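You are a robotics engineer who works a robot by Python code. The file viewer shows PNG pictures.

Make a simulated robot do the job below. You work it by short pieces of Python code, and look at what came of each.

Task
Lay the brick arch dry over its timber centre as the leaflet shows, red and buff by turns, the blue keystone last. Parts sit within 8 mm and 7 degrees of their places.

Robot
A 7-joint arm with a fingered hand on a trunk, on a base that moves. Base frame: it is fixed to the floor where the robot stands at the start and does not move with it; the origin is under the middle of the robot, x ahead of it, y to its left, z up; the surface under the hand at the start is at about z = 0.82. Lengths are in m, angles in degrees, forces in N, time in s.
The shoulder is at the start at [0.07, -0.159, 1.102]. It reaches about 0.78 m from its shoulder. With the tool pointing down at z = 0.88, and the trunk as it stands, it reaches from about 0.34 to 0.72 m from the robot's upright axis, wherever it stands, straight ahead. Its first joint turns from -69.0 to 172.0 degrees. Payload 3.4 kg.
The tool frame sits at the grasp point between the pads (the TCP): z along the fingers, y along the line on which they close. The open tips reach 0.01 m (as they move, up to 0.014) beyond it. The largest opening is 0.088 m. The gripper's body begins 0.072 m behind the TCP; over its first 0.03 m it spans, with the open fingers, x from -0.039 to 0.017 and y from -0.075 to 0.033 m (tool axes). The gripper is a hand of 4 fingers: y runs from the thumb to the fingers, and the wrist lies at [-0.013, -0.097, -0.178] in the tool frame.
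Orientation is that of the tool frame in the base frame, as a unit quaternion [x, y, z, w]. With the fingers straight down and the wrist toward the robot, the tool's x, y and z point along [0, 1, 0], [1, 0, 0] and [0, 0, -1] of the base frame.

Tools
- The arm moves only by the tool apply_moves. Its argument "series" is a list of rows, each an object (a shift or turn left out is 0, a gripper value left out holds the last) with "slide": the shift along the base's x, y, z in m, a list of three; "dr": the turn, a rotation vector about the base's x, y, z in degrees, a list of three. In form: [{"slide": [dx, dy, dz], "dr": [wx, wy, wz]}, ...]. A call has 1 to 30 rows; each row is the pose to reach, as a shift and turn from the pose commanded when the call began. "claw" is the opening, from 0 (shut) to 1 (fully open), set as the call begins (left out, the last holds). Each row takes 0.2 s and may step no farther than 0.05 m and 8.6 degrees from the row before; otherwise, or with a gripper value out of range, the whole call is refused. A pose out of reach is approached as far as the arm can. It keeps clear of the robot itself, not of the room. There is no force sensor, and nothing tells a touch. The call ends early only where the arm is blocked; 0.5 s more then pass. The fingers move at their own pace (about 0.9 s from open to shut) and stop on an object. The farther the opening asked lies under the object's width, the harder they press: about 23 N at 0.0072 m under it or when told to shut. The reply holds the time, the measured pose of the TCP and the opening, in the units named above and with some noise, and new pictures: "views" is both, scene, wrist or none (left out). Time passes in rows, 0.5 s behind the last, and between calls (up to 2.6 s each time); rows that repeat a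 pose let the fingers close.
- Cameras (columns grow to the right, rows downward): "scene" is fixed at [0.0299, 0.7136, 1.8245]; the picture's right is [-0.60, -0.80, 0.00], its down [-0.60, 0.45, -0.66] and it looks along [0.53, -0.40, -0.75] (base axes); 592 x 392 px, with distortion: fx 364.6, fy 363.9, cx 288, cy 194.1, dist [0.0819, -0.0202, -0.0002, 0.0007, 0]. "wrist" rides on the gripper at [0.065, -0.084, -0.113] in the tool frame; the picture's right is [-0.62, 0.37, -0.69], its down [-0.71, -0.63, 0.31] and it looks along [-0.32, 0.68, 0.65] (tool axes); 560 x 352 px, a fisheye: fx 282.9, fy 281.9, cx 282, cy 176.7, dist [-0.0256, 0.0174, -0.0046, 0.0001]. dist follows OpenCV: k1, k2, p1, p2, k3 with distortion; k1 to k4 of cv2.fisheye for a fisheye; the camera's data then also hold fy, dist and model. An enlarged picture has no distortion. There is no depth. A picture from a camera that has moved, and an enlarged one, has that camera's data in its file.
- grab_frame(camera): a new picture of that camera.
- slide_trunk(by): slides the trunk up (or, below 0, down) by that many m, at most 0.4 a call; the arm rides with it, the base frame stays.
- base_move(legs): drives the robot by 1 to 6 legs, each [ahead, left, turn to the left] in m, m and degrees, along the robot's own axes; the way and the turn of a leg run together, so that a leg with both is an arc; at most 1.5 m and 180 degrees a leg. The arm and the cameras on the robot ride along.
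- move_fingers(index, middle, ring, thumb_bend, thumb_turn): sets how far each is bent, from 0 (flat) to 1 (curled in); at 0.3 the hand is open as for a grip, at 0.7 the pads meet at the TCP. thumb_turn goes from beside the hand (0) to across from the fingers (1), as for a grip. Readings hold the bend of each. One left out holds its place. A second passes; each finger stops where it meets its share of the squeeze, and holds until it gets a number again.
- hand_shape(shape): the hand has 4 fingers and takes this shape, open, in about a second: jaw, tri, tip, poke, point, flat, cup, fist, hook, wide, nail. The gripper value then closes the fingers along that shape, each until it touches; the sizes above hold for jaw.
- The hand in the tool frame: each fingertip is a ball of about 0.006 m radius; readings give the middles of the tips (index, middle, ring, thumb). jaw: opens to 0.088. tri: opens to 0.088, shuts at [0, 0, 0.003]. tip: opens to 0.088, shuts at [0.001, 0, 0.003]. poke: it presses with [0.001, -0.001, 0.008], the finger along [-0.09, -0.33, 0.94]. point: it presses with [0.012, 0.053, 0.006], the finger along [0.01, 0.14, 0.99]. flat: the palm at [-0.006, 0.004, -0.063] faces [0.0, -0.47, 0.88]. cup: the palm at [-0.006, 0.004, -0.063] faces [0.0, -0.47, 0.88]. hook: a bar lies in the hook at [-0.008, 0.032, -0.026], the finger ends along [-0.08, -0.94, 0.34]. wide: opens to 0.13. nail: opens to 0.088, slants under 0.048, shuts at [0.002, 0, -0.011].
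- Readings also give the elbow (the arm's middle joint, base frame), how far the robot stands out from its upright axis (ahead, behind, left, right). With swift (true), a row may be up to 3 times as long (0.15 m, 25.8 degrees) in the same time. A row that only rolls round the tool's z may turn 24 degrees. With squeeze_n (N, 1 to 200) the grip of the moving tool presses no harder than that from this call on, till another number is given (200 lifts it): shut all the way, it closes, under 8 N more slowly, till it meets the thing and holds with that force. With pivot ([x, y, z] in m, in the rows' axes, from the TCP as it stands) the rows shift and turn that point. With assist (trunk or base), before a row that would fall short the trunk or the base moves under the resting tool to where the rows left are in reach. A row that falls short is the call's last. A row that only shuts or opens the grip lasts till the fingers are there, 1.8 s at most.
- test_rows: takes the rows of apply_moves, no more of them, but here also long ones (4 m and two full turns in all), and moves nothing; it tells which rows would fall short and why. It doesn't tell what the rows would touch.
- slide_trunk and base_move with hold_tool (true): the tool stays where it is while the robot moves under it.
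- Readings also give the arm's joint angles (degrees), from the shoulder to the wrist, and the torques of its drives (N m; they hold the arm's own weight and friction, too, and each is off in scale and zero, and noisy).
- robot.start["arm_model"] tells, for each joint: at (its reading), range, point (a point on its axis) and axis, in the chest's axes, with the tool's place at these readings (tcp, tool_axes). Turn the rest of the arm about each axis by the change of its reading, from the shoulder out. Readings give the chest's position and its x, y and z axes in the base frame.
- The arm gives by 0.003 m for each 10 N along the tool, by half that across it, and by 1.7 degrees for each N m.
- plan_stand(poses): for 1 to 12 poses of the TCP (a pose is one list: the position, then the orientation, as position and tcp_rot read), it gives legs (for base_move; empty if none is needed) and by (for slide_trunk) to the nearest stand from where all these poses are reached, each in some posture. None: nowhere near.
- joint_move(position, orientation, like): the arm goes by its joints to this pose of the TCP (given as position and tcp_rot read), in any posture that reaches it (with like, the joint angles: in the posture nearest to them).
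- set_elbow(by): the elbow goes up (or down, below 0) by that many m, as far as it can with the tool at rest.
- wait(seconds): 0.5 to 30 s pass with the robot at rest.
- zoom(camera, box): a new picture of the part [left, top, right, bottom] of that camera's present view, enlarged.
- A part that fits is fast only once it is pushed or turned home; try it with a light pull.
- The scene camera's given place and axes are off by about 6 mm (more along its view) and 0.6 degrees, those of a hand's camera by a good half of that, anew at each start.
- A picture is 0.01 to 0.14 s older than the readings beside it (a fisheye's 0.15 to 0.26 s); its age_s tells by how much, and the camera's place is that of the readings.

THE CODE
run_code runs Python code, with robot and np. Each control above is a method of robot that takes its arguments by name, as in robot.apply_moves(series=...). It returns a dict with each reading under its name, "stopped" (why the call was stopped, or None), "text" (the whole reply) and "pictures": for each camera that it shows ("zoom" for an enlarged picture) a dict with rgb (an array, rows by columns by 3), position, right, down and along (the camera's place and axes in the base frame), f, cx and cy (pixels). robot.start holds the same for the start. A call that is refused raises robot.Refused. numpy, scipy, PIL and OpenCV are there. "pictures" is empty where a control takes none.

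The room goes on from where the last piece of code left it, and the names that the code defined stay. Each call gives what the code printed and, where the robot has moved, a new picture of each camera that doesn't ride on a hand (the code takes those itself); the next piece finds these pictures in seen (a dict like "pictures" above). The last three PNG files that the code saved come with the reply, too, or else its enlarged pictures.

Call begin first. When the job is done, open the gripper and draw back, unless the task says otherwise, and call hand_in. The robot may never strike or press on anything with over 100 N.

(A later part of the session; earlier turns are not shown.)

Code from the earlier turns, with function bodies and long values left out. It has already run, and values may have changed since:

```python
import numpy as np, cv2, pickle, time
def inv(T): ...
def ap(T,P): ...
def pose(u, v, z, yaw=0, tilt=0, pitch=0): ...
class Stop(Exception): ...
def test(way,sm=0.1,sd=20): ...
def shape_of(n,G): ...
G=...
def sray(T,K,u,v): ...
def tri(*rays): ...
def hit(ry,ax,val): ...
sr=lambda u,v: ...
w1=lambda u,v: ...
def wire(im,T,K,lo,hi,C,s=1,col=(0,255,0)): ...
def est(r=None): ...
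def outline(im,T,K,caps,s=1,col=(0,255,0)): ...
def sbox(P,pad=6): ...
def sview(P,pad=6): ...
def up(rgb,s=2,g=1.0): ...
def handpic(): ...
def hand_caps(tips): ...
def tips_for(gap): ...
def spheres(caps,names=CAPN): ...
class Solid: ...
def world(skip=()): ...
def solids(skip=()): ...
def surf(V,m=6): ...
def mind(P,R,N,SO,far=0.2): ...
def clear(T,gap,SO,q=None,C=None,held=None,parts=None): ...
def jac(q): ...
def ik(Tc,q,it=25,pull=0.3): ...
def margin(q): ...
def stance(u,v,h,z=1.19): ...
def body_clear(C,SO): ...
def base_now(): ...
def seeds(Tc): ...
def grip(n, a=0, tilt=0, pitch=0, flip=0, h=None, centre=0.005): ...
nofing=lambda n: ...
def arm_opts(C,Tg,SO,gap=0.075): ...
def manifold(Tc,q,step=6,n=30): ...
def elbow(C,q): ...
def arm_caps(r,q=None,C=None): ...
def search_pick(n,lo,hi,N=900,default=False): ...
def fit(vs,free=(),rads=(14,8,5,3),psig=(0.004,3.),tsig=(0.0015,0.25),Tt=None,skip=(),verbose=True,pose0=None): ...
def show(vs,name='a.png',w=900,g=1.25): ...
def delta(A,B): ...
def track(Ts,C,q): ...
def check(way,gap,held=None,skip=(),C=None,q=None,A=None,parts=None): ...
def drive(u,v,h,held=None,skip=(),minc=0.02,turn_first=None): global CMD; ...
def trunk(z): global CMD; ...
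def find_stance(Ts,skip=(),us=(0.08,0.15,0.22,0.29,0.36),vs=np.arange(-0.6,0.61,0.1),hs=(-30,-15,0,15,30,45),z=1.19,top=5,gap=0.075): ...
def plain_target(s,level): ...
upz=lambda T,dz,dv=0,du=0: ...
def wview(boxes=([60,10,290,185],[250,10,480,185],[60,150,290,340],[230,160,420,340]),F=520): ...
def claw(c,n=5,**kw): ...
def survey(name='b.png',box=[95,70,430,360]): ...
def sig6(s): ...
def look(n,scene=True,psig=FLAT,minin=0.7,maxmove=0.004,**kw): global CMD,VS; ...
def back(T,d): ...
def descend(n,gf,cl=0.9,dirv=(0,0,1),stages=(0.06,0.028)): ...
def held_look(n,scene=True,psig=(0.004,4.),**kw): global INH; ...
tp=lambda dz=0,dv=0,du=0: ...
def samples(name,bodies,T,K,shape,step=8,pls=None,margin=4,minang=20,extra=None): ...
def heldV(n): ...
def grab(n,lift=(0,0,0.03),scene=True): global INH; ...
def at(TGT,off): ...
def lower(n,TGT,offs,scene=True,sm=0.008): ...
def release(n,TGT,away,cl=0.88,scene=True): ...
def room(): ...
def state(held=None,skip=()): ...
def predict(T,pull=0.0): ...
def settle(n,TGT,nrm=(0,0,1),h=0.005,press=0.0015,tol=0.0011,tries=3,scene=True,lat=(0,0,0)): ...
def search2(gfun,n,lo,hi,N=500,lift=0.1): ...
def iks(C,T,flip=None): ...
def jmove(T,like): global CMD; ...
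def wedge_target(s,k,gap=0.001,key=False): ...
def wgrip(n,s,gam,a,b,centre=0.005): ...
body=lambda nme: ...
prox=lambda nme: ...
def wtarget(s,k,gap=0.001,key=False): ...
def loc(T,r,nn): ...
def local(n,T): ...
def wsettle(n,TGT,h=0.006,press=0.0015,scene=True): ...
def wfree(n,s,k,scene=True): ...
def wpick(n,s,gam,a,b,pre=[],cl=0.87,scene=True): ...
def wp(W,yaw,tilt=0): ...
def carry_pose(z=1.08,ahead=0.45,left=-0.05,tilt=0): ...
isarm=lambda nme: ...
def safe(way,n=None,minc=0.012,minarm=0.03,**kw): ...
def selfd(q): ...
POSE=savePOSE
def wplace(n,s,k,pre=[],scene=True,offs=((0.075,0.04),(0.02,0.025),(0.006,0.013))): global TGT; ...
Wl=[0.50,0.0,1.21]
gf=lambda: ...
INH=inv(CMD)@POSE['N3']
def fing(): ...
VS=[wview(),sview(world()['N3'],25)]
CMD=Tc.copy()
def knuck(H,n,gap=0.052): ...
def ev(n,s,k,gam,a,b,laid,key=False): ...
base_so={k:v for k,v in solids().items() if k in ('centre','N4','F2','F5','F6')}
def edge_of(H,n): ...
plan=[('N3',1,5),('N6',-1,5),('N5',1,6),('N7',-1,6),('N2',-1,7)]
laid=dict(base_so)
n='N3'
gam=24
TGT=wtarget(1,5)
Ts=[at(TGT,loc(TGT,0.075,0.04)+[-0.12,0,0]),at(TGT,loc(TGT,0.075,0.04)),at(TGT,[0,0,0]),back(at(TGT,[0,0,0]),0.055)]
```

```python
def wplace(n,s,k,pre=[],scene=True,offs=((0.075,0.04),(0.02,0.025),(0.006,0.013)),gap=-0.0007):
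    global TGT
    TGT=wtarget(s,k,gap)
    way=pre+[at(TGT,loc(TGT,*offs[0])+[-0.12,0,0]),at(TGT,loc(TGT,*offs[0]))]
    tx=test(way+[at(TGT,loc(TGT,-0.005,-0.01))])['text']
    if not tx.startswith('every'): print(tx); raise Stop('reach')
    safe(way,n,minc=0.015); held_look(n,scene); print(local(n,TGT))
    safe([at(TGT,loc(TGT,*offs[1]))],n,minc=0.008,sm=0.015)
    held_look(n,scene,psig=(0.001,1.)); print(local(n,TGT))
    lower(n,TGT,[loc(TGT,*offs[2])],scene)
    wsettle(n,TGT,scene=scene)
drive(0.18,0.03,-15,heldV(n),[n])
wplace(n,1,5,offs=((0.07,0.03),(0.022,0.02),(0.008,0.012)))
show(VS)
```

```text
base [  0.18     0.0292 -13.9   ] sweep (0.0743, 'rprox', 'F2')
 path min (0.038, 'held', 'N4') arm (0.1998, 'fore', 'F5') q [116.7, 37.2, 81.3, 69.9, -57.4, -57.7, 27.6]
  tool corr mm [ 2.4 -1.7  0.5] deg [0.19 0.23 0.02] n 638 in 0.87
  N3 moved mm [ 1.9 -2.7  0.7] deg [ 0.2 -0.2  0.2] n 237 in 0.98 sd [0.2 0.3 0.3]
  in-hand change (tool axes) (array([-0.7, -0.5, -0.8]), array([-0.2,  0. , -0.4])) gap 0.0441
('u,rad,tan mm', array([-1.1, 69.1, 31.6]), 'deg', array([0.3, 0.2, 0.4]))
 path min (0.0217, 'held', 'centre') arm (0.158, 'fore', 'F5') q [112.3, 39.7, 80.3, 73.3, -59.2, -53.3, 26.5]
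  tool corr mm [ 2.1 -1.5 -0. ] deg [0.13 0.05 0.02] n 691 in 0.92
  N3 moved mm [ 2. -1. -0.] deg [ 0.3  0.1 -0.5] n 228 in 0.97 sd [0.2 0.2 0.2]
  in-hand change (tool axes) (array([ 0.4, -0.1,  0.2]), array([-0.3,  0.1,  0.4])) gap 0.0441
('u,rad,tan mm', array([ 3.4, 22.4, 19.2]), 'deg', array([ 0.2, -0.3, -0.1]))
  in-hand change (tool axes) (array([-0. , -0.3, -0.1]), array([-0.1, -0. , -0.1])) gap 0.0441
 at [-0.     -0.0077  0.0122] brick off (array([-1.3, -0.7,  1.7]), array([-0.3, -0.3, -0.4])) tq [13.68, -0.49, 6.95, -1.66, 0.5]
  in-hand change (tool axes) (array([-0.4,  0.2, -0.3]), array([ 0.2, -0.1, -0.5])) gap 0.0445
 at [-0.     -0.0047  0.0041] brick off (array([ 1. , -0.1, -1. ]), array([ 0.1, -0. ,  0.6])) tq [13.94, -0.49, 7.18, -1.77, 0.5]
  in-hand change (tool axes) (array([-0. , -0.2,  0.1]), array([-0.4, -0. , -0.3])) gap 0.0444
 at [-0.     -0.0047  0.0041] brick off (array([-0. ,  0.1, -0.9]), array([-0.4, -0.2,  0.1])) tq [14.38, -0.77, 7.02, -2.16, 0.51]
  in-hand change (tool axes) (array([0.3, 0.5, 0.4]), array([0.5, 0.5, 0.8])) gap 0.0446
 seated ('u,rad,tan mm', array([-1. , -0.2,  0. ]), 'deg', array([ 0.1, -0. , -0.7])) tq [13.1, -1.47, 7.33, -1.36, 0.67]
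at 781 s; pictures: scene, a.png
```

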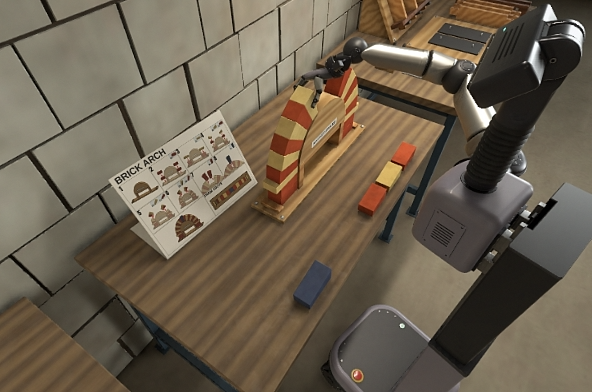

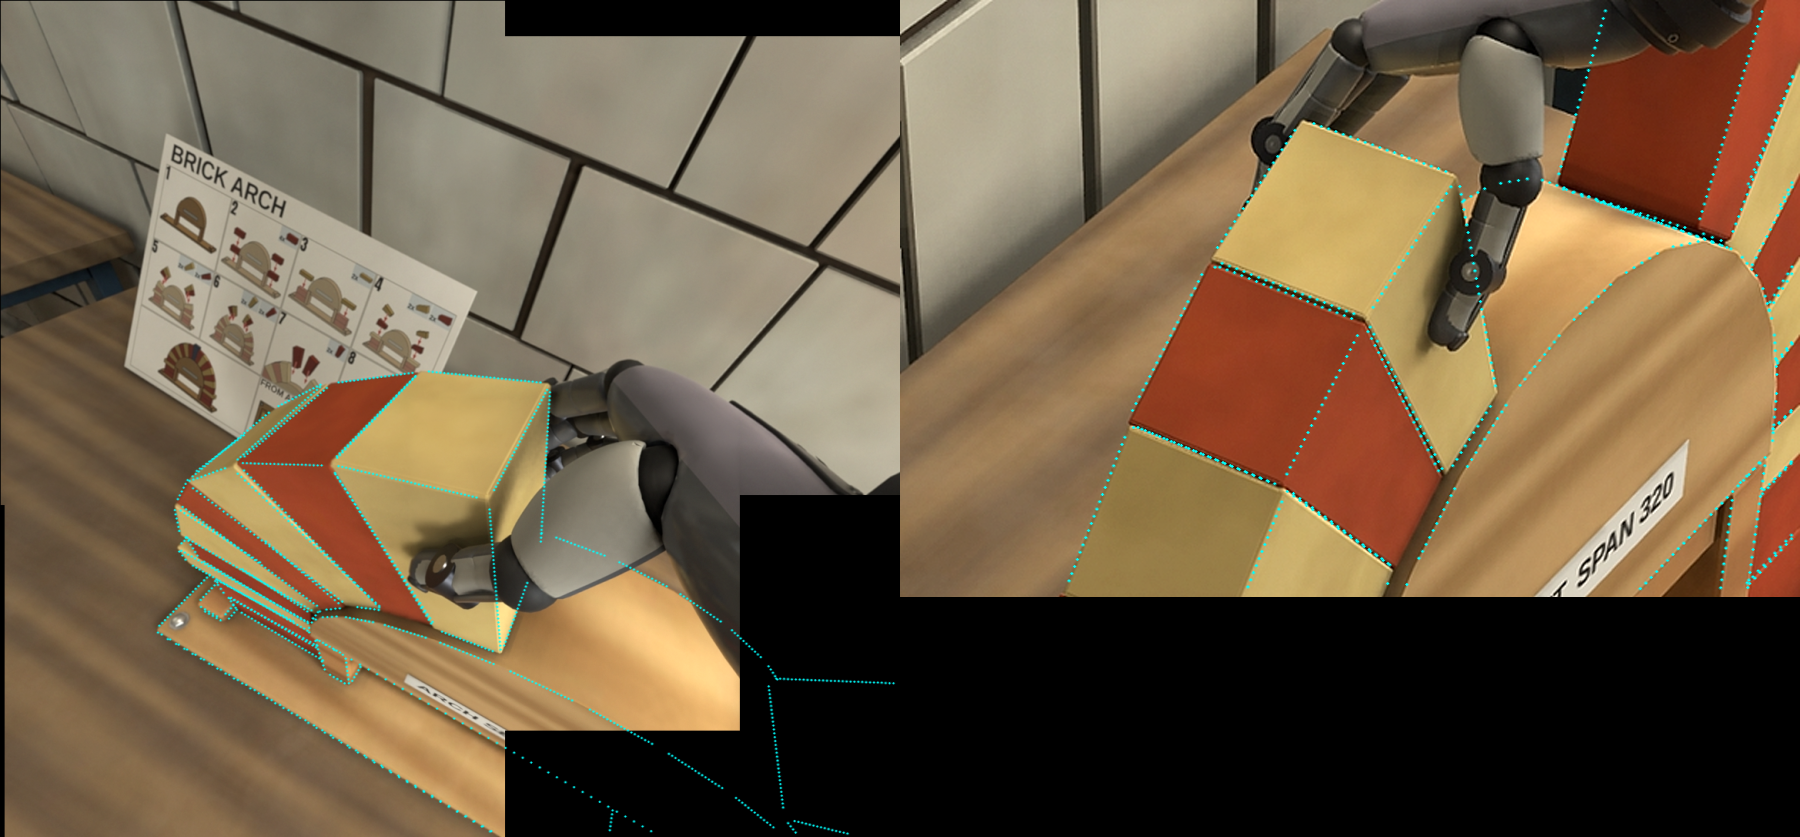

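```python
c=check([back(CMD,0.055)],0.077,skip=[n]); print(c)
assert c[0][0][0]>0.008
wfree(n,1,5); show(VS); state()
```

```text
[((0.034, 'itip', 'N4'), 57, np.float64(0.0))]
  tool corr mm [ 1.6 -1.6 -1. ] deg [ 0.26  0.06 -0.  ] n 661 in 0.91
  N3 moved mm [-1.1 -0.1 -0.3] deg [-0.1 -0.5 -0.1] n 212 in 0.90 sd [0.2 0.2 0.2]
PLACED N3 ('u,rad,tan mm', array([-2.1, -1.3, -2. ]), 'deg', array([-0. , -0.3, -0.3]))
  tcp [ 0.7585 -0.1886  1.2077] elbow [ 0.3822 -0.3487  1.2819] chest z 1.194 arm (0.1668, 'fore', 'F5') hand (0.071, 'palm', 'N3') q [113.2, 39.8, 81.6, 69.4, -57.9, -57.8, 23.7]
at 785 s; pictures: scene, a.png
```

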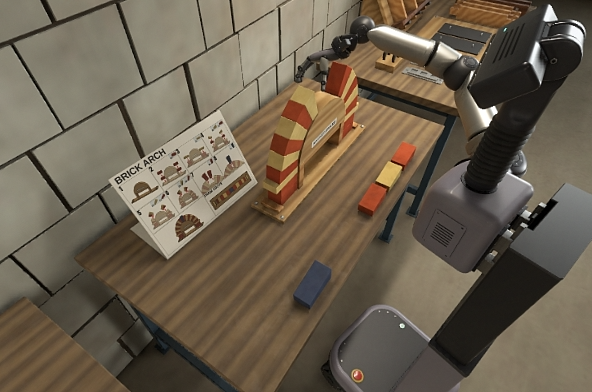

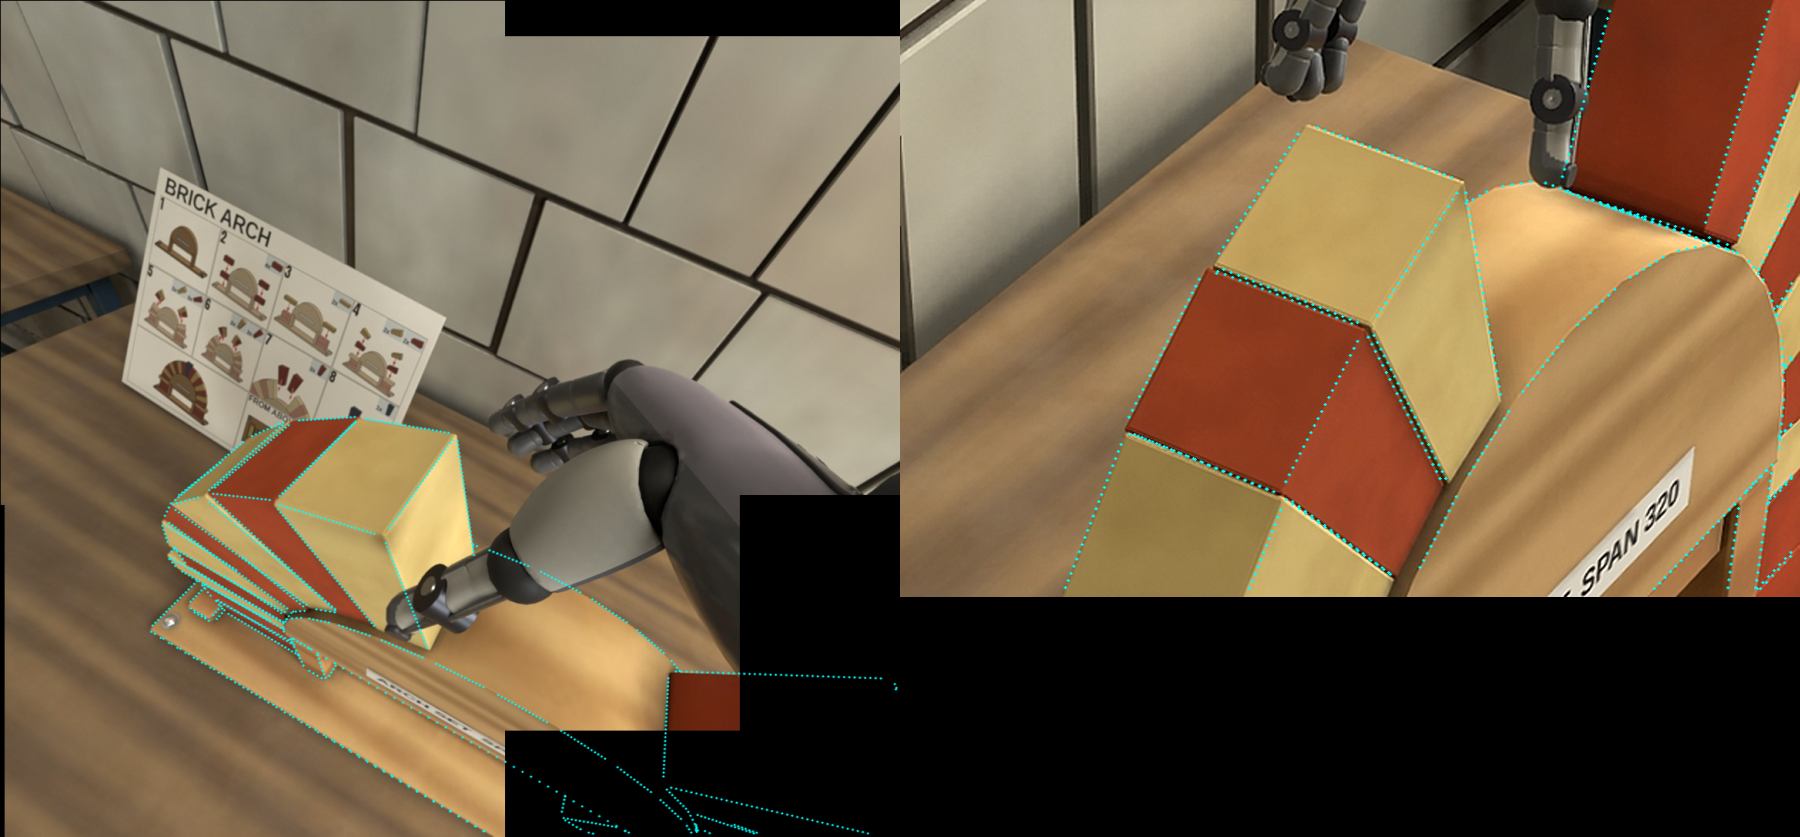

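```python
safe([upz(back(CMD,0.02),0.025),upz(back(CMD,0.02),0.025,0,-0.15),carry_pose(1.17,0.42,-0.04)])
n='N6'
so={k:v for k,v in solids().items() if k in ('centre','N4','F2','F5','F6','N3')}
for g_,a_,b_ in ((30,0.010,0.008),(34,0.010,0.008),(38,0.012,0.008)): print(g_,a_,b_,ev(n,-1,5,g_,a_,b_,so))
Tg=wgrip(n,-1,34,0.010,0.008); Tp=wtarget(-1,5)@inv(inv(Tg)@POSE[n])
for r in find_stance([pose(0.56,-0.33,1.04,0,10),upz(Tg,0.12),Tg],skip=[n],us=(0.08,0.12,0.16,0.2),vs=np.arange(-0.2,0.25,0.06),hs=(-30,-15,0)): print(r)
print()
for r in find_stance([upz(Tp,0.08,0,-0.12),upz(Tp,0.08),Tp,back(Tp,0.055)],skip=[n],us=(0.12,0.16,0.2,0.24),vs=np.arange(-0.2,0.25,0.06),hs=(-30,-15,0)): print(r)
```

```text
path min (0.0234, 'itip', 'N3') arm (0.1729, 'fore', 'F5') q [136.5, 43.6, 74.7, 125.6, -89.9, -78.9, 81.2]
30 0.01 0.008 {'kn': {'tprox': 11.7, 'iprox': 10.6, 'mprox': 5.5, 'rprox': -0.3}, 'edge': 10.4, 'place': (0.0159, 'rtip', 'F5'), 'pick': 0.0143}
34 0.01 0.008 {'kn': {'tprox': 9.8, 'iprox': 10.2, 'mprox': 4.6, 'rprox': -0.3}, 'edge': 9.7, 'place': (0.015, 'rtip', 'F5'), 'pick': 0.0133}
38 0.012 0.008 {'kn': {'tprox': 7.5, 'iprox': 9.5, 'mprox': 3.6, 'rprox': 1.3}, 'edge': 9.3, 'place': (0.0144, 'rtip', 'F5'), 'pick': 0.0125}
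(56.0, (0.2, 0.16, -30), [[105, 65, 74, 86, -66, -54, -13], [97, 73, 67, 78, -33, -59, -36], [82, 62, 60, 65, -14, -52, -58]])
(np.float64(55.1), (0.08, 0.1, -30), [[101, 41, 75, 69, -66, -50, -5], [94, 54, 68, 72, -33, -49, -27], [79, 45, 66, 57, -18, -45, -46]])
(55.1, (0.12, 0.16, -15), [[105, 73, 74, 78, -68, -56, -13], [97, 81, 67, 71, -33, -59, -35], [80, 69, 58, 57, -7, -53, -59]])
(54.6, (0.16, 0.16, -15), [[106, 82, 76, 86, -71, -57, -12], [98, 89, 68, 78, -37, -60, -34], [83, 77, 56, 65, -9, -52, -61]])
(54.2, (0.16, 0.16, -30), [[103, 57, 74, 77, -63, -53, -15], [95, 65, 67, 71, -31, -58, -36], [80, 55, 63, 56, -14, -54, -56]])

(35.7, (0.24, 0.1, -30), [[121, 49, 89, 94, -100, -79, 7], [116, 24, 85, 58, -98, -72, -3], [111, 30, 81, 70, -104, -65, 6], [115, 26, 84, 67, -101, -71, 5]])
(34.5, (0.2, 0.04, -30), [[120, 38, 88, 91, -101, -81, 15], [116, 12, 85, 49, -99, -72, 0], [110, 18, 82, 63, -105, -66, 11], [114, 14, 85, 58, -102, -72, 9]])
(31.8, (0.24, 0.04, -30), [[122, 45, 90, 100, -100, -83, 17], [118, 22, 86, 67, -101, -75, 8], [112, 27, 82, 78, -107, -69, 17], [116, 23, 85, 74, -103, -74, 15]])
(30.7, (0.2, -0.02, -30), [[122, 33, 90, 95, -101, -84, 24], [117, 9, 86, 55, -101, -76, 10], [111, 14, 83, 68, -107, -70, 20], [115, 10, 85, 63, -104, -75, 17]])
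(30.3, (0.24, 0.16, -15), [[122, 72, 91, 93, -104, -85, -5], [118, 48, 86, 62, -103, -74, -10], [112, 55, 81, 74, -106, -66, -2], [116, 51, 84, 72, -105, -73, -2]])
at 790 s; pictures: scene
```

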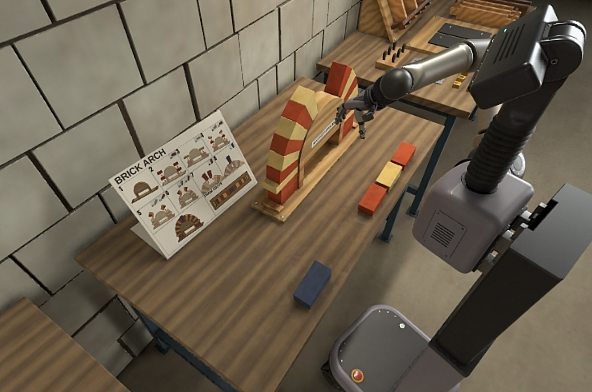

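```python
drive(0.17,0.08,-22)
wpick(n,-1,34,0.011,0.008,pre=[pose(0.55,-0.30,1.08,0,10)])
fing(); print(knuck(INH,n),edge_of(INH,n))
show(VS)
```

```text
base [  0.1713   0.0805 -22.    ] sweep (0.099, 'iprox', 'N3')
 path min (0.0415, 'rtip', 'N6') arm (0.1787, 'fore', 'N7') q [103.1, 82.9, 52.9, 96.7, -37.2, -40.9, -31.3]
 descent [((0.0133, 'rtip', 'table'), 49, np.float64(0.0))]
  tool corr mm [ 0.6 -0.5  1.5] deg [ 0.06  0.02 -0.05] n 1136 in 0.89
  N6 moved mm [-0.3 -0.3 -0. ] deg [ 0.  -0.  -0.1] n 204 in 0.97 sd [0.1 0.2 0.1]
 stage 0.07 off (array([0.9, 1.3, 0.8]), array([ 0.2, -0.2,  0.2]))
  tool corr mm [ 0.9 -0.3  2.3] deg [ 0.12  0.01 -0.04] n 1092 in 0.90
  N6 moved mm [ 0.1  0.  -0. ] deg [0.  0.  0.1] n 220 in 0.95 sd [0.1 0.2 0.1]
 stage 0.036 off (array([0.1, 0.5, 0.8]), array([-0. ,  0.2,  0.2]))
  tool corr mm [-0.2 -1.3  1.2] deg [ 0.07 -0.09 -0.02] n 1002 in 0.91
  N6 moved mm [ 0.1 -0.  -0. ] deg [-0.   0.  -0.1] n 215 in 0.97 sd [0.1 0.2 0.1]
 at grip, off (array([ 0.5, -1.7, -1.5]), array([-0.3, -0.1, -0.3]))
  tool corr mm [-0.3 -1.6 -0.7] deg [0.07 0.19 0.04] n 1061 in 0.88
  N6 moved mm [-0.3 -2.6 -1.1] deg [-1.3  0.8 -0.9] n 204 in 0.98 sd [0.2 0.2 0.3]
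  in-hand change (tool axes) (array([-1. ,  0. , -0.3]), array([-0.1, -1.3,  1.1])) gap 0.0449
804.3 0.0449 [0.47, 0.47, 0.47, 0.51, 1.0] [0.031, 0.0322, 0.0322, -0.0313] [0.0027, 0.0036, -0.0001, 0.0031] [8.61, -0.47, 6.45, -0.36, 0.83, -0.16, 0.06]
{'tprox': np.float64(7.0), 'iprox': np.float64(9.1), 'mprox': np.float64(3.9), 'rprox': np.float64(1.0), 'palm': np.float64(17.8), 'tdist': np.float64(-2.5)} [11.2 21.5 19.1 14.9]
at 804 s; pictures: scene, a.png
```

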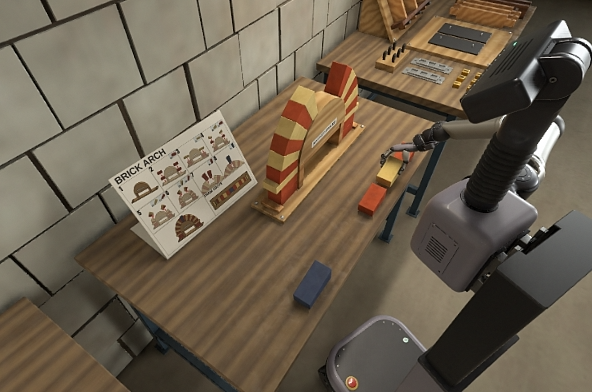

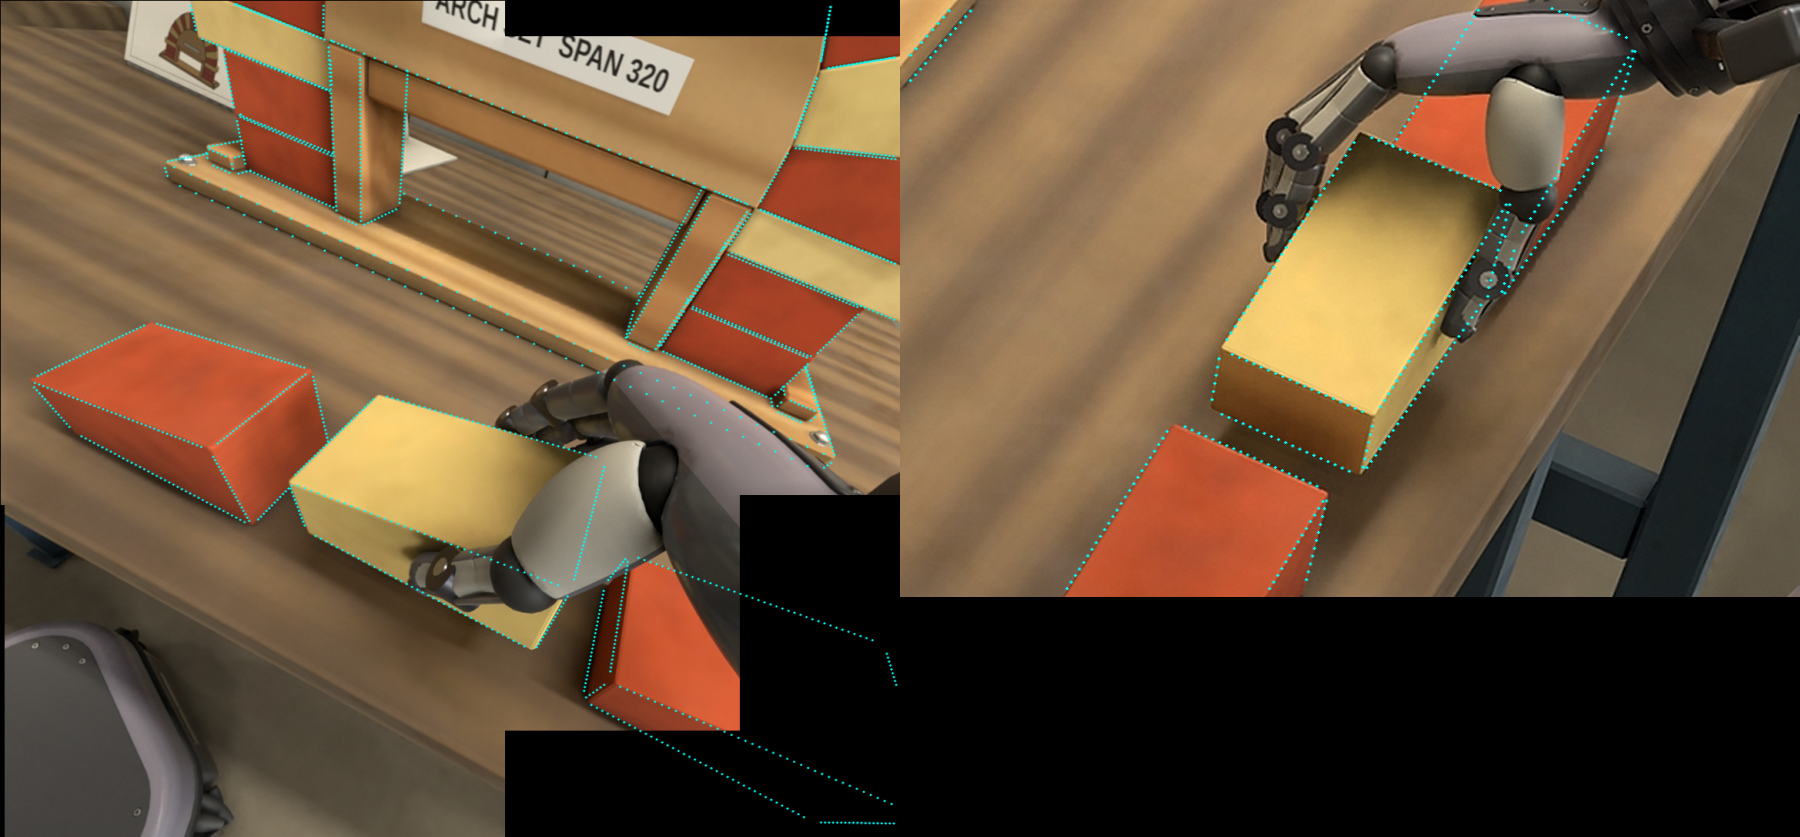

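```python
safe([upz(CMD,0.10),pose(0.55,-0.30,1.17,0,0)],n); held_look(n)
drive(0.22,0.04,-26,heldV(n),[n])
wplace(n,-1,5,offs=((0.07,0.025),(0.022,0.02),(0.008,0.012)))
show(VS)
```

```text
path min (0.0321, 'held', 'N7') arm (0.1534, 'fore', 'N7') q [129.6, 68.5, 72.5, 106.5, -81.0, -68.9, 16.6]
  tool corr mm [ 0.3 -2.8 -0.6] deg [ 0.17  0.15 -0.07] n 1065 in 0.89
  N6 moved mm [ 0.5 -2.6 -1.4] deg [0.7 0.5 0.1] n 191 in 0.96 sd [0.2 0.3 0.4]
  in-hand change (tool axes) (array([0.1, 0.2, 0.8]), array([ 0.4,  0.5, -0.1])) gap 0.0447
base [  0.218    0.0353 -25.9   ] sweep (0.1139, 'mprox', 'F5')
 path min (0.0325, 'held', 'F5') arm (0.1956, 'fore', 'N3') q [124.1, 23.2, 71.7, 64.1, -90.4, -67.6, 7.0]
  tool corr mm [ 2.7 -2.5 -1.1] deg [-0.    0.16  0.11] n 661 in 0.92
  N6 moved mm [ 1.7 -1.1 -1.3] deg [1.8 0.2 0. ] n 158 in 0.96 sd [0.3 0.6 0.6]
  in-hand change (tool axes) (array([ 1.4, -0.9, -0.4]), array([0. , 1.8, 0.1])) gap 0.0442
('u,rad,tan mm', array([-2.8, 69.7, 26.3]), 'deg', array([-2. , -0.3,  0.1]))
 path min (0.0217, 'held', 'centre') arm (0.1473, 'fore', 'N3') q [122.4, 26.1, 69.4, 74.9, -97.1, -64.6, 15.7]
  tool corr mm [ 2.6 -3.5  1.4] deg [0.03 0.18 0.1 ] n 684 in 0.88
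  N6 moved mm [ 2.6 -3.5  1.2] deg [0.  0.3 0. ] n 152 in 0.86 sd [0.3 0.4 0.5]
  in-hand change (tool axes) (array([0.1, 0. , 0.2]), array([ 0.2,  0. , -0. ])) gap 0.0442
('u,rad,tan mm', array([ 1.4, 25.5, 18.5]), 'deg', array([ 0.1, -0.1,  0.4]))
  in-hand change (tool axes) (array([-0. ,  0. ,  0.2]), array([-0.1, -0.1,  0.1])) gap 0.0442
 at [0.     0.0077 0.0122] brick off (array([ 0.6,  0.3, -1. ]), array([-0.2, -0.4,  0. ])) tq [13.58, -0.67, 5.84, -3.57, -0.85]
  in-hand change (tool axes) (array([-0.1, -0.1,  0. ]), array([ 0. , -0.1, -0.1])) gap 0.0442
 at [0.     0.0047 0.0041] brick off (array([-0.5,  0.2, -0.1]), array([-0.2, -0. ,  0.3])) tq [13.53, -0.86, 5.7, -3.68, -0.61]
  in-hand change (tool axes) (array([ 0.3,  0.1, -0. ]), array([-0.6,  0.3,  0.2])) gap 0.0442
 seated ('u,rad,tan mm', array([0.6, 0.5, 1.9]), 'deg', array([-0.2,  0.5, -0.1])) tq [12.12, 0.95, 3.74, -3.04, -0.67]
at 818 s; pictures: scene, a.png
```

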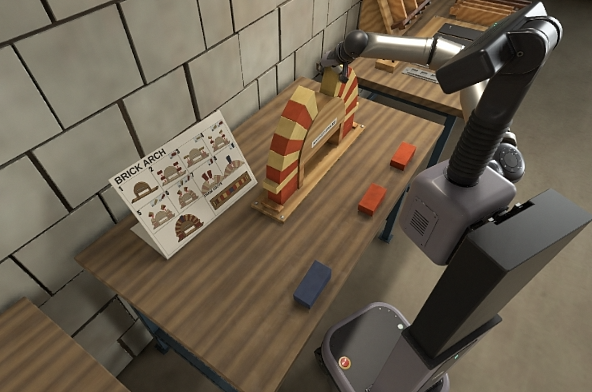

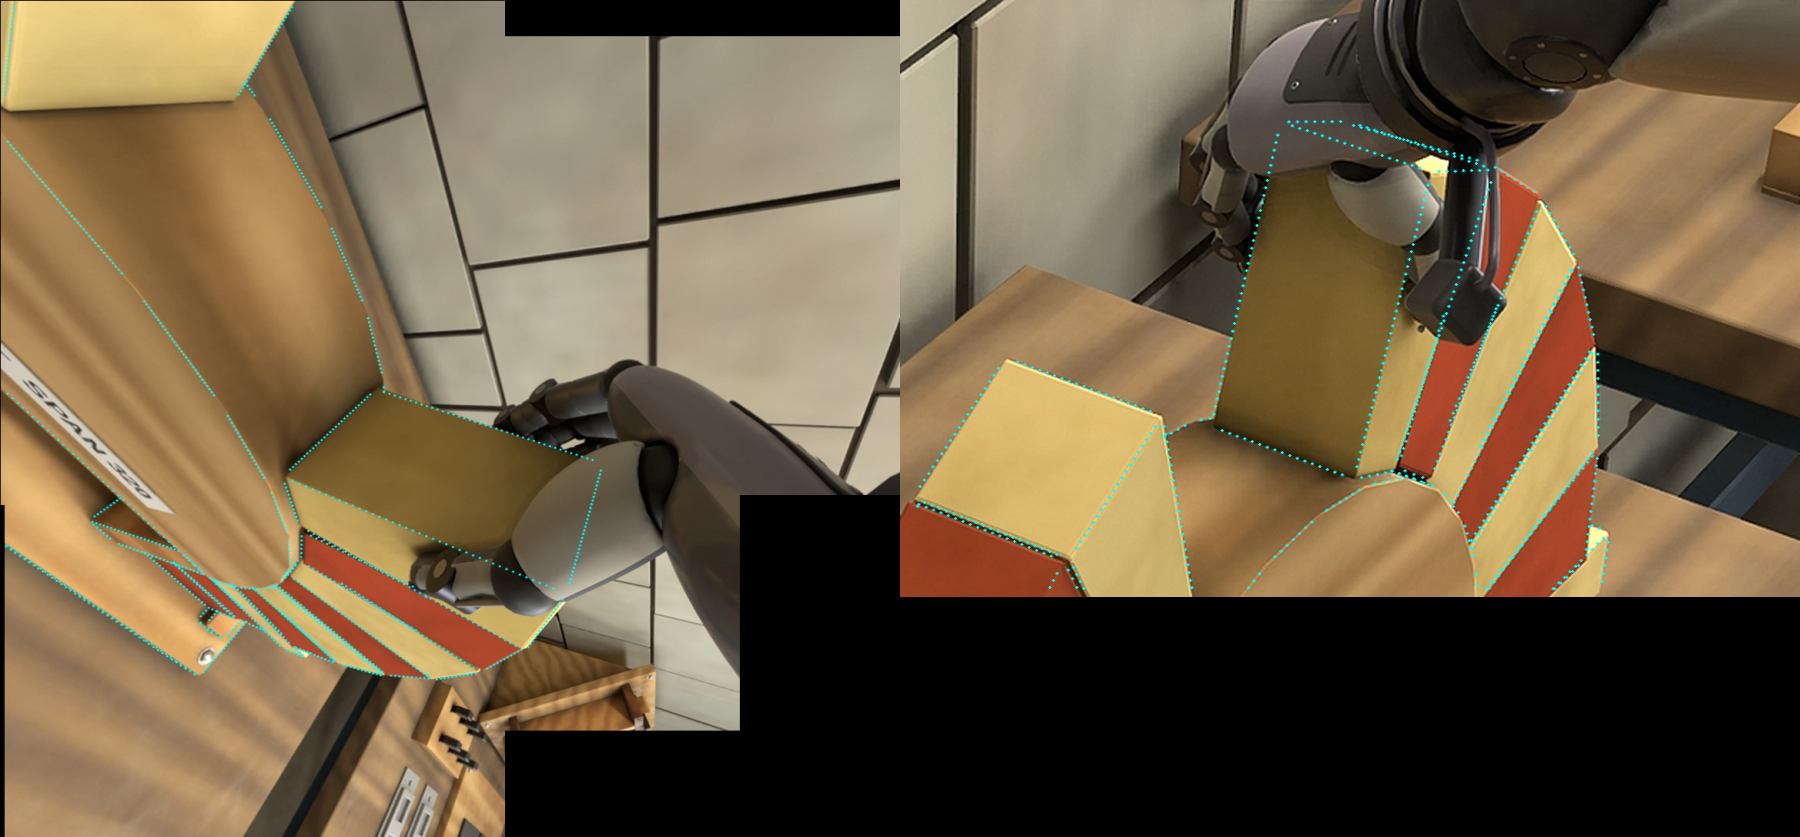

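```python
c=check([back(CMD,0.055)],0.077,skip=[n]); print(c)
assert c[0][0][0]>0.008
wfree(n,-1,5); show(VS); state()
```

```text
[((0.0341, 'rtip', 'F5'), 44, np.float64(0.0))]
  tool corr mm [ 1.4 -2.5  0.1] deg [0.07 0.22 0.13] n 662 in 0.91
  N6 moved mm [ 0.4 -1.4 -1. ] deg [-0.5  0.3 -0.3] n 241 in 0.99 sd [0.2 0.4 0.4]
PLACED N6 ('u,rad,tan mm', array([ 0.2, -0.6, -2.3]), 'deg', array([0.3, 0.1, 0. ]))
  tcp [ 0.7583 -0.3108  1.2091] elbow [ 0.3777 -0.3132  1.3346] chest z 1.193 arm (0.1587, 'fore', 'N3') hand (0.0745, 'palm', 'N6') q [124.1, 23.5, 70.1, 72.8, -94.9, -66.7, 15.2]
at 822 s; pictures: scene, a.png
```

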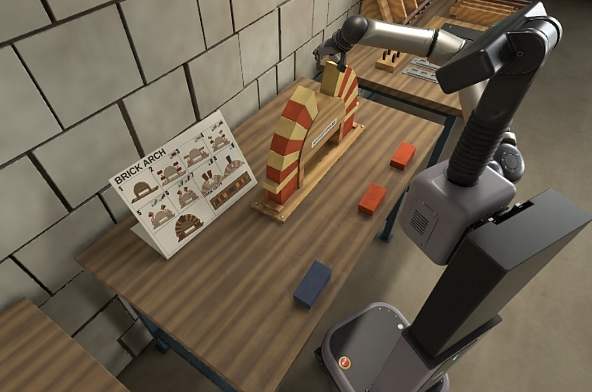

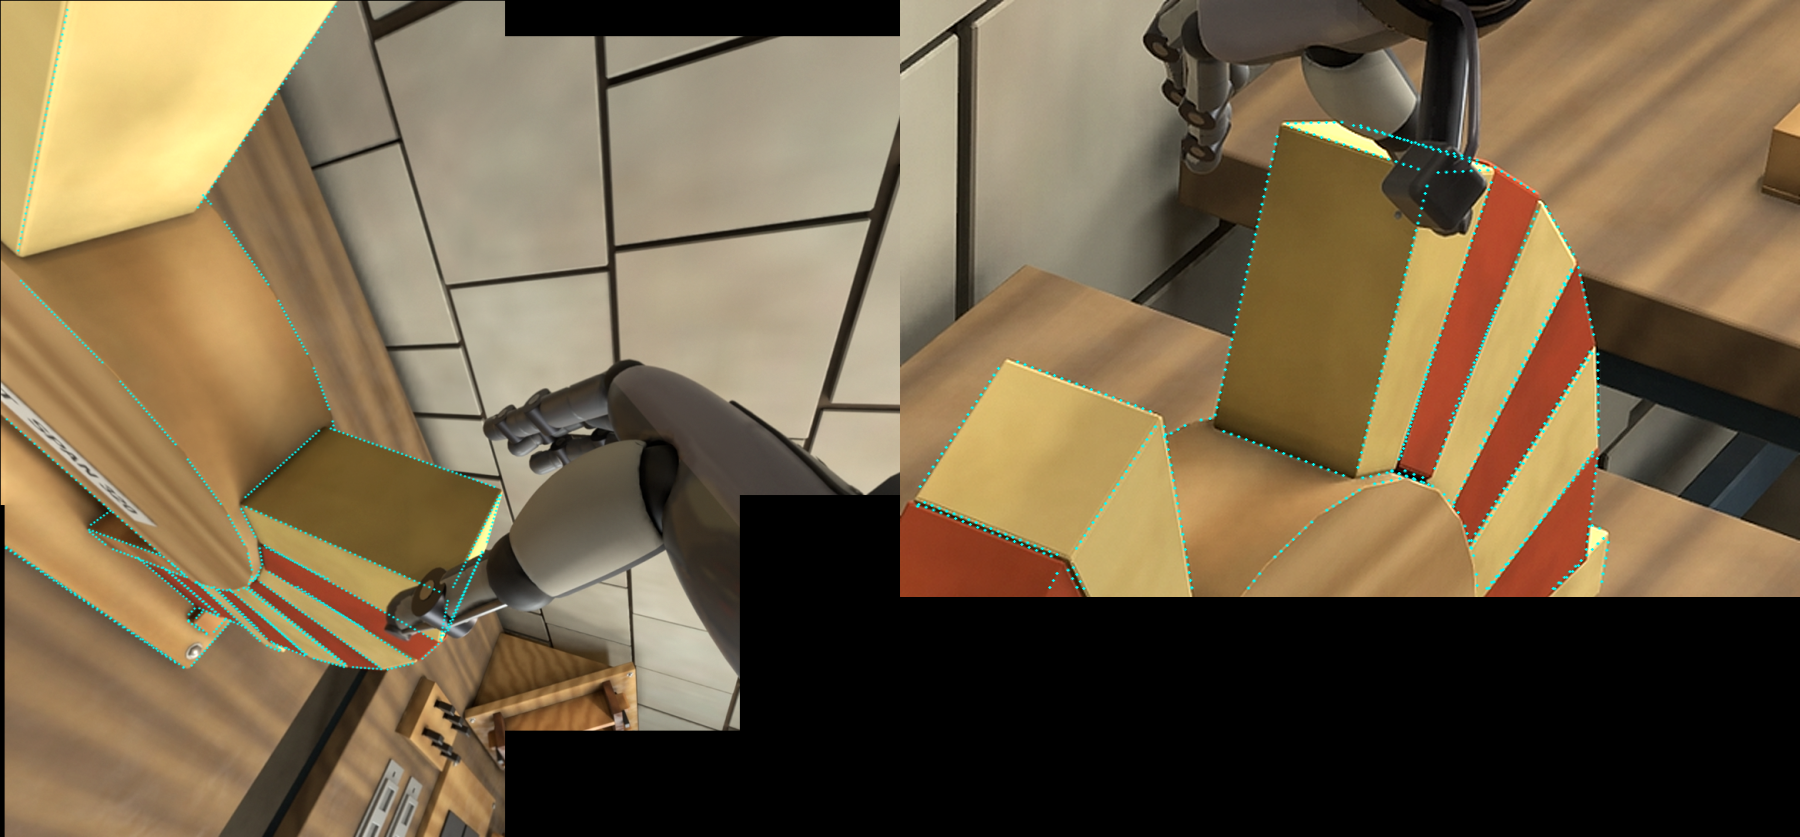

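```python
safe([upz(back(CMD,0.02),0.025),upz(back(CMD,0.02),0.025,0,-0.15),carry_pose(1.18,0.40,-0.02)])
n='N5'; gam=25
so={k:v for k,v in solids().items() if k in ('centre','N4','F2','F5','F6','N3','N6')}
print(ev(n,1,6,gam,0.011,0.0055,so))
Tg=wgrip(n,1,gam,0.011,0.0055); Tp=wtarget(1,6)@inv(inv(Tg)@POSE[n])
Wl=[0.50,-0.22,1.21]
for r in find_stance([upz(Tg,0.12),Tg]+[wp(Wl,y,t) for y,t in ((55,0),(100,-18),(145,-gam))],skip=[n],us=(0.08,0.12,0.16,0.2,0.24),vs=np.arange(-0.7,-0.25,0.05),hs=(0,15,30,45),top=8): print(r)
print()
for r in find_stance([upz(Tp,0.12,0,-0.12),upz(Tp,0.12),Tp,back(Tp,0.055)],skip=[n],us=(0.12,0.16,0.2,0.24),vs=np.arange(-0.3,0.25,0.06),hs=(-30,-15,0)): print(r)
```

```text
path min (0.0251, 'mtip', 'N6') arm (0.1705, 'fore', 'N3') q [139.8, 39.6, 75.6, 126.4, -85.9, -79.6, 85.6]
{'kn': {'tprox': 4.8, 'iprox': 2.8, 'mprox': 7.2, 'rprox': 13.0}, 'edge': 6.6, 'place': (0.0172, 'itip', 'N3'), 'pick': 0.0156}
(np.float64(48.2), (0.16, -0.55, 45), [[98, 38, 69, 94, -42, -52, -110], [85, 32, 64, 84, -39, -44, -124], [104, 26, 75, 94, -111, -62, 66], [104, 26, 76, 94, -105, -49, 16], [104, 26, 76, 94, -72, -38, -47]])
(42.2, (0.12, -0.55, 45), [[97, 38, 70, 86, -39, -58, -116], [84, 32, 65, 75, -36, -51, -130], [103, 28, 75, 88, -109, -59, 59], [103, 28, 75, 88, -100, -47, 7], [103, 28, 76, 88, -65, -40, -58]])
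(41.8, (0.12, -0.5, 45), [[99, 48, 68, 97, -41, -57, -116], [86, 42, 62, 87, -38, -47, -130], [105, 38, 74, 101, -112, -61, 61], [105, 38, 74, 101, -104, -47, 11], [105, 38, 75, 101, -68, -39, -54]])
(40.4, (0.12, -0.45, 30), [[98, 35, 70, 94, -39, -60, -120], [85, 29, 64, 84, -40, -52, -132], [105, 26, 76, 100, -109, -57, 58], [105, 26, 76, 100, -100, -45, 6], [105, 26, 76, 100, -63, -39, -60]])
(38.9, (0.12, -0.5, 30), [[96, 25, 72, 83, -38, -61, -119], [82, 20, 67, 73, -39, -55, -131], [103, 16, 77, 88, -107, -57, 55], [103, 16, 77, 88, -97, -44, 3], [103, 16, 77, 88, -60, -41, -63]])
(37.7, (0.16, -0.45, 30), [[99, 35, 69, 103, -42, -54, -114], [86, 30, 62, 93, -44, -45, -126], [106, 24, 76, 106, -112, -60, 66], [106, 24, 76, 106, -105, -47, 16], [106, 24, 76, 106, -70, -36, -49]])
(37.6, (0.16, -0.5, 30), [[97, 25, 71, 92, -40, -55, -114], [84, 20, 65, 82, -42, -48, -125], [105, 15, 77, 94, -109, -59, 63], [104, 15, 77, 94, -102, -46, 13], [104, 15, 77, 94, -67, -38, -53]])
(37.5, (0.12, -0.4, 15), [[96, 22, 71, 90, -38, -64, -124], [83, 17, 66, 80, -42, -58, -135], [105, 15, 77, 99, -106, -53, 53], [105, 15, 77, 99, -94, -42, -1], [105, 15, 78, 99, -56, -40, -69]])

(48.7, (0.16, -0.06, -15), [[121, 50, 90, 93, -56, -56, 48], [116, 26, 86, 53, -47, -60, 28], [107, 34, 81, 70, -48, -44, 26], [109, 34, 82, 62, -44, -53, 21]])
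(48.4, (0.12, -0.06, 0), [[122, 65, 90, 93, -63, -62, 49], [117, 41, 86, 53, -53, -63, 29], [108, 50, 79, 71, -52, -47, 27], [111, 50, 82, 62, -49, -56, 22]])
(47.5, (0.2, 0.0, -15), [[122, 61, 91, 96, -52, -62, 41], [117, 38, 86, 62, -46, -63, 26], [109, 46, 80, 78, -46, -47, 22], [111, 46, 82, 68, -43, -56, 17]])
(47.0, (0.12, -0.12, 0), [[122, 59, 90, 97, -68, -58, 60], [117, 37, 86, 59, -57, -58, 38], [109, 46, 80, 75, -59, -42, 38], [111, 47, 82, 69, -55, -50, 32]])
(46.4, (0.16, 0.0, 0), [[123, 75, 92, 96, -59, -69, 44], [119, 53, 87, 61, -53, -67, 28], [110, 62, 80, 77, -51, -51, 23], [113, 61, 82, 67, -48, -60, 18]])
at 827 s; pictures: scene
```

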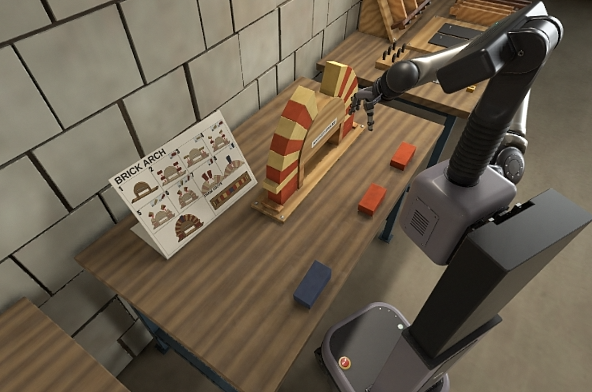

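```python
drive(0.12,-0.45,30)
state()
wpick(n,1,gam,0.011,0.0055,pre=[wp(Wl,y,t) for y,t in ((55,0),(100,-18),(145,-gam))])
fing(); print(knuck(INH,n),edge_of(INH,n))
show(VS)
```

```text
base [ 0.1165 -0.449  30.1   ] sweep (0.0792, 'mtip', 'F2')
  tcp [ 0.4731 -0.2647  1.1783] elbow [ 0.4703 -0.6058  1.3676] chest z 1.194 arm (0.2, '', '') hand (0.2, '', '') q [139.8, 39.4, 75.5, 126.3, -86.0, -79.5, 85.7]
 path min (0.0446, 'itip', 'N5') arm (0.1082, 'fore', 'centre') q [82.1, 36.7, 83.1, 93.1, -53.5, -63.6, -115.9]
 descent [((0.0156, 'itip', 'table'), 44, np.float64(0.0))]
  tool corr mm [-1.9 -3.6  1.1] deg [-0.08 -0.01  0.12] n 31 in 1.00
  N5 moved mm [-0.2  0.2 -0. ] deg [-0.   0.   0.2] n 295 in 0.99 sd [0.1 0.3 0.1]
 stage 0.07 off (array([-2.7, -3.5,  1.8]), array([-0.1,  0.1,  0.1]))
  tool corr mm [-1.8 -3.2  1.1] deg [-0.    0.04  0.07] n 11 in 1.00
  N5 moved mm [-0. -0. -0.] deg [ 0.  0. -0.] n 260 in 0.97 sd [0.1 0.3 0.1]
 stage 0.036 off (array([-0.6,  1.5, -0.2]), array([-0. ,  0.1,  0.2]))
  tool corr mm [-0.8 -2.6  0.9] deg [ 0.02 -0.04  0.16] n 7 in 1.00
  N5 moved mm [-0.  -0.1  0. ] deg [0.  0.  0.1] n 246 in 1.00 sd [0.2 0.3 0.1]
 at grip, off (array([ 2.6, -0.9,  0.2]), array([ 0.3, -0.1, -0.3]))
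  tool corr mm [-1.4 -1.7  0.7] deg [0.12 0.05 0.12] n 10 in 1.00
  N5 moved mm [ 0.2 -2.5  1.9] deg [-1.1  1.4 -1. ] n 239 in 0.96 sd [0.3 1.  1.1]
  in-hand change (tool axes) (array([ 0.3, -1.7, -1.4]), array([-0.7,  1.2,  1.5])) gap 0.0455
849.4 0.0455 [0.45, 0.45, 0.45, 0.55, 0.99] [0.033, 0.0329, 0.0335, -0.029] [0.0033, 0.0031, 0.0013, 0.0025] [12.89, -0.08, 6.88, 0.82, 1.01, 0.09, -0.12]
{'tprox': np.float64(3.7), 'iprox': np.float64(0.3), 'mprox': np.float64(5.3), 'rprox': np.float64(10.8), 'palm': np.float64(20.1), 'tdist': np.float64(-0.9)} [20.  18.5  7.5 22.3]
at 849 s; pictures: scene, a.png
```

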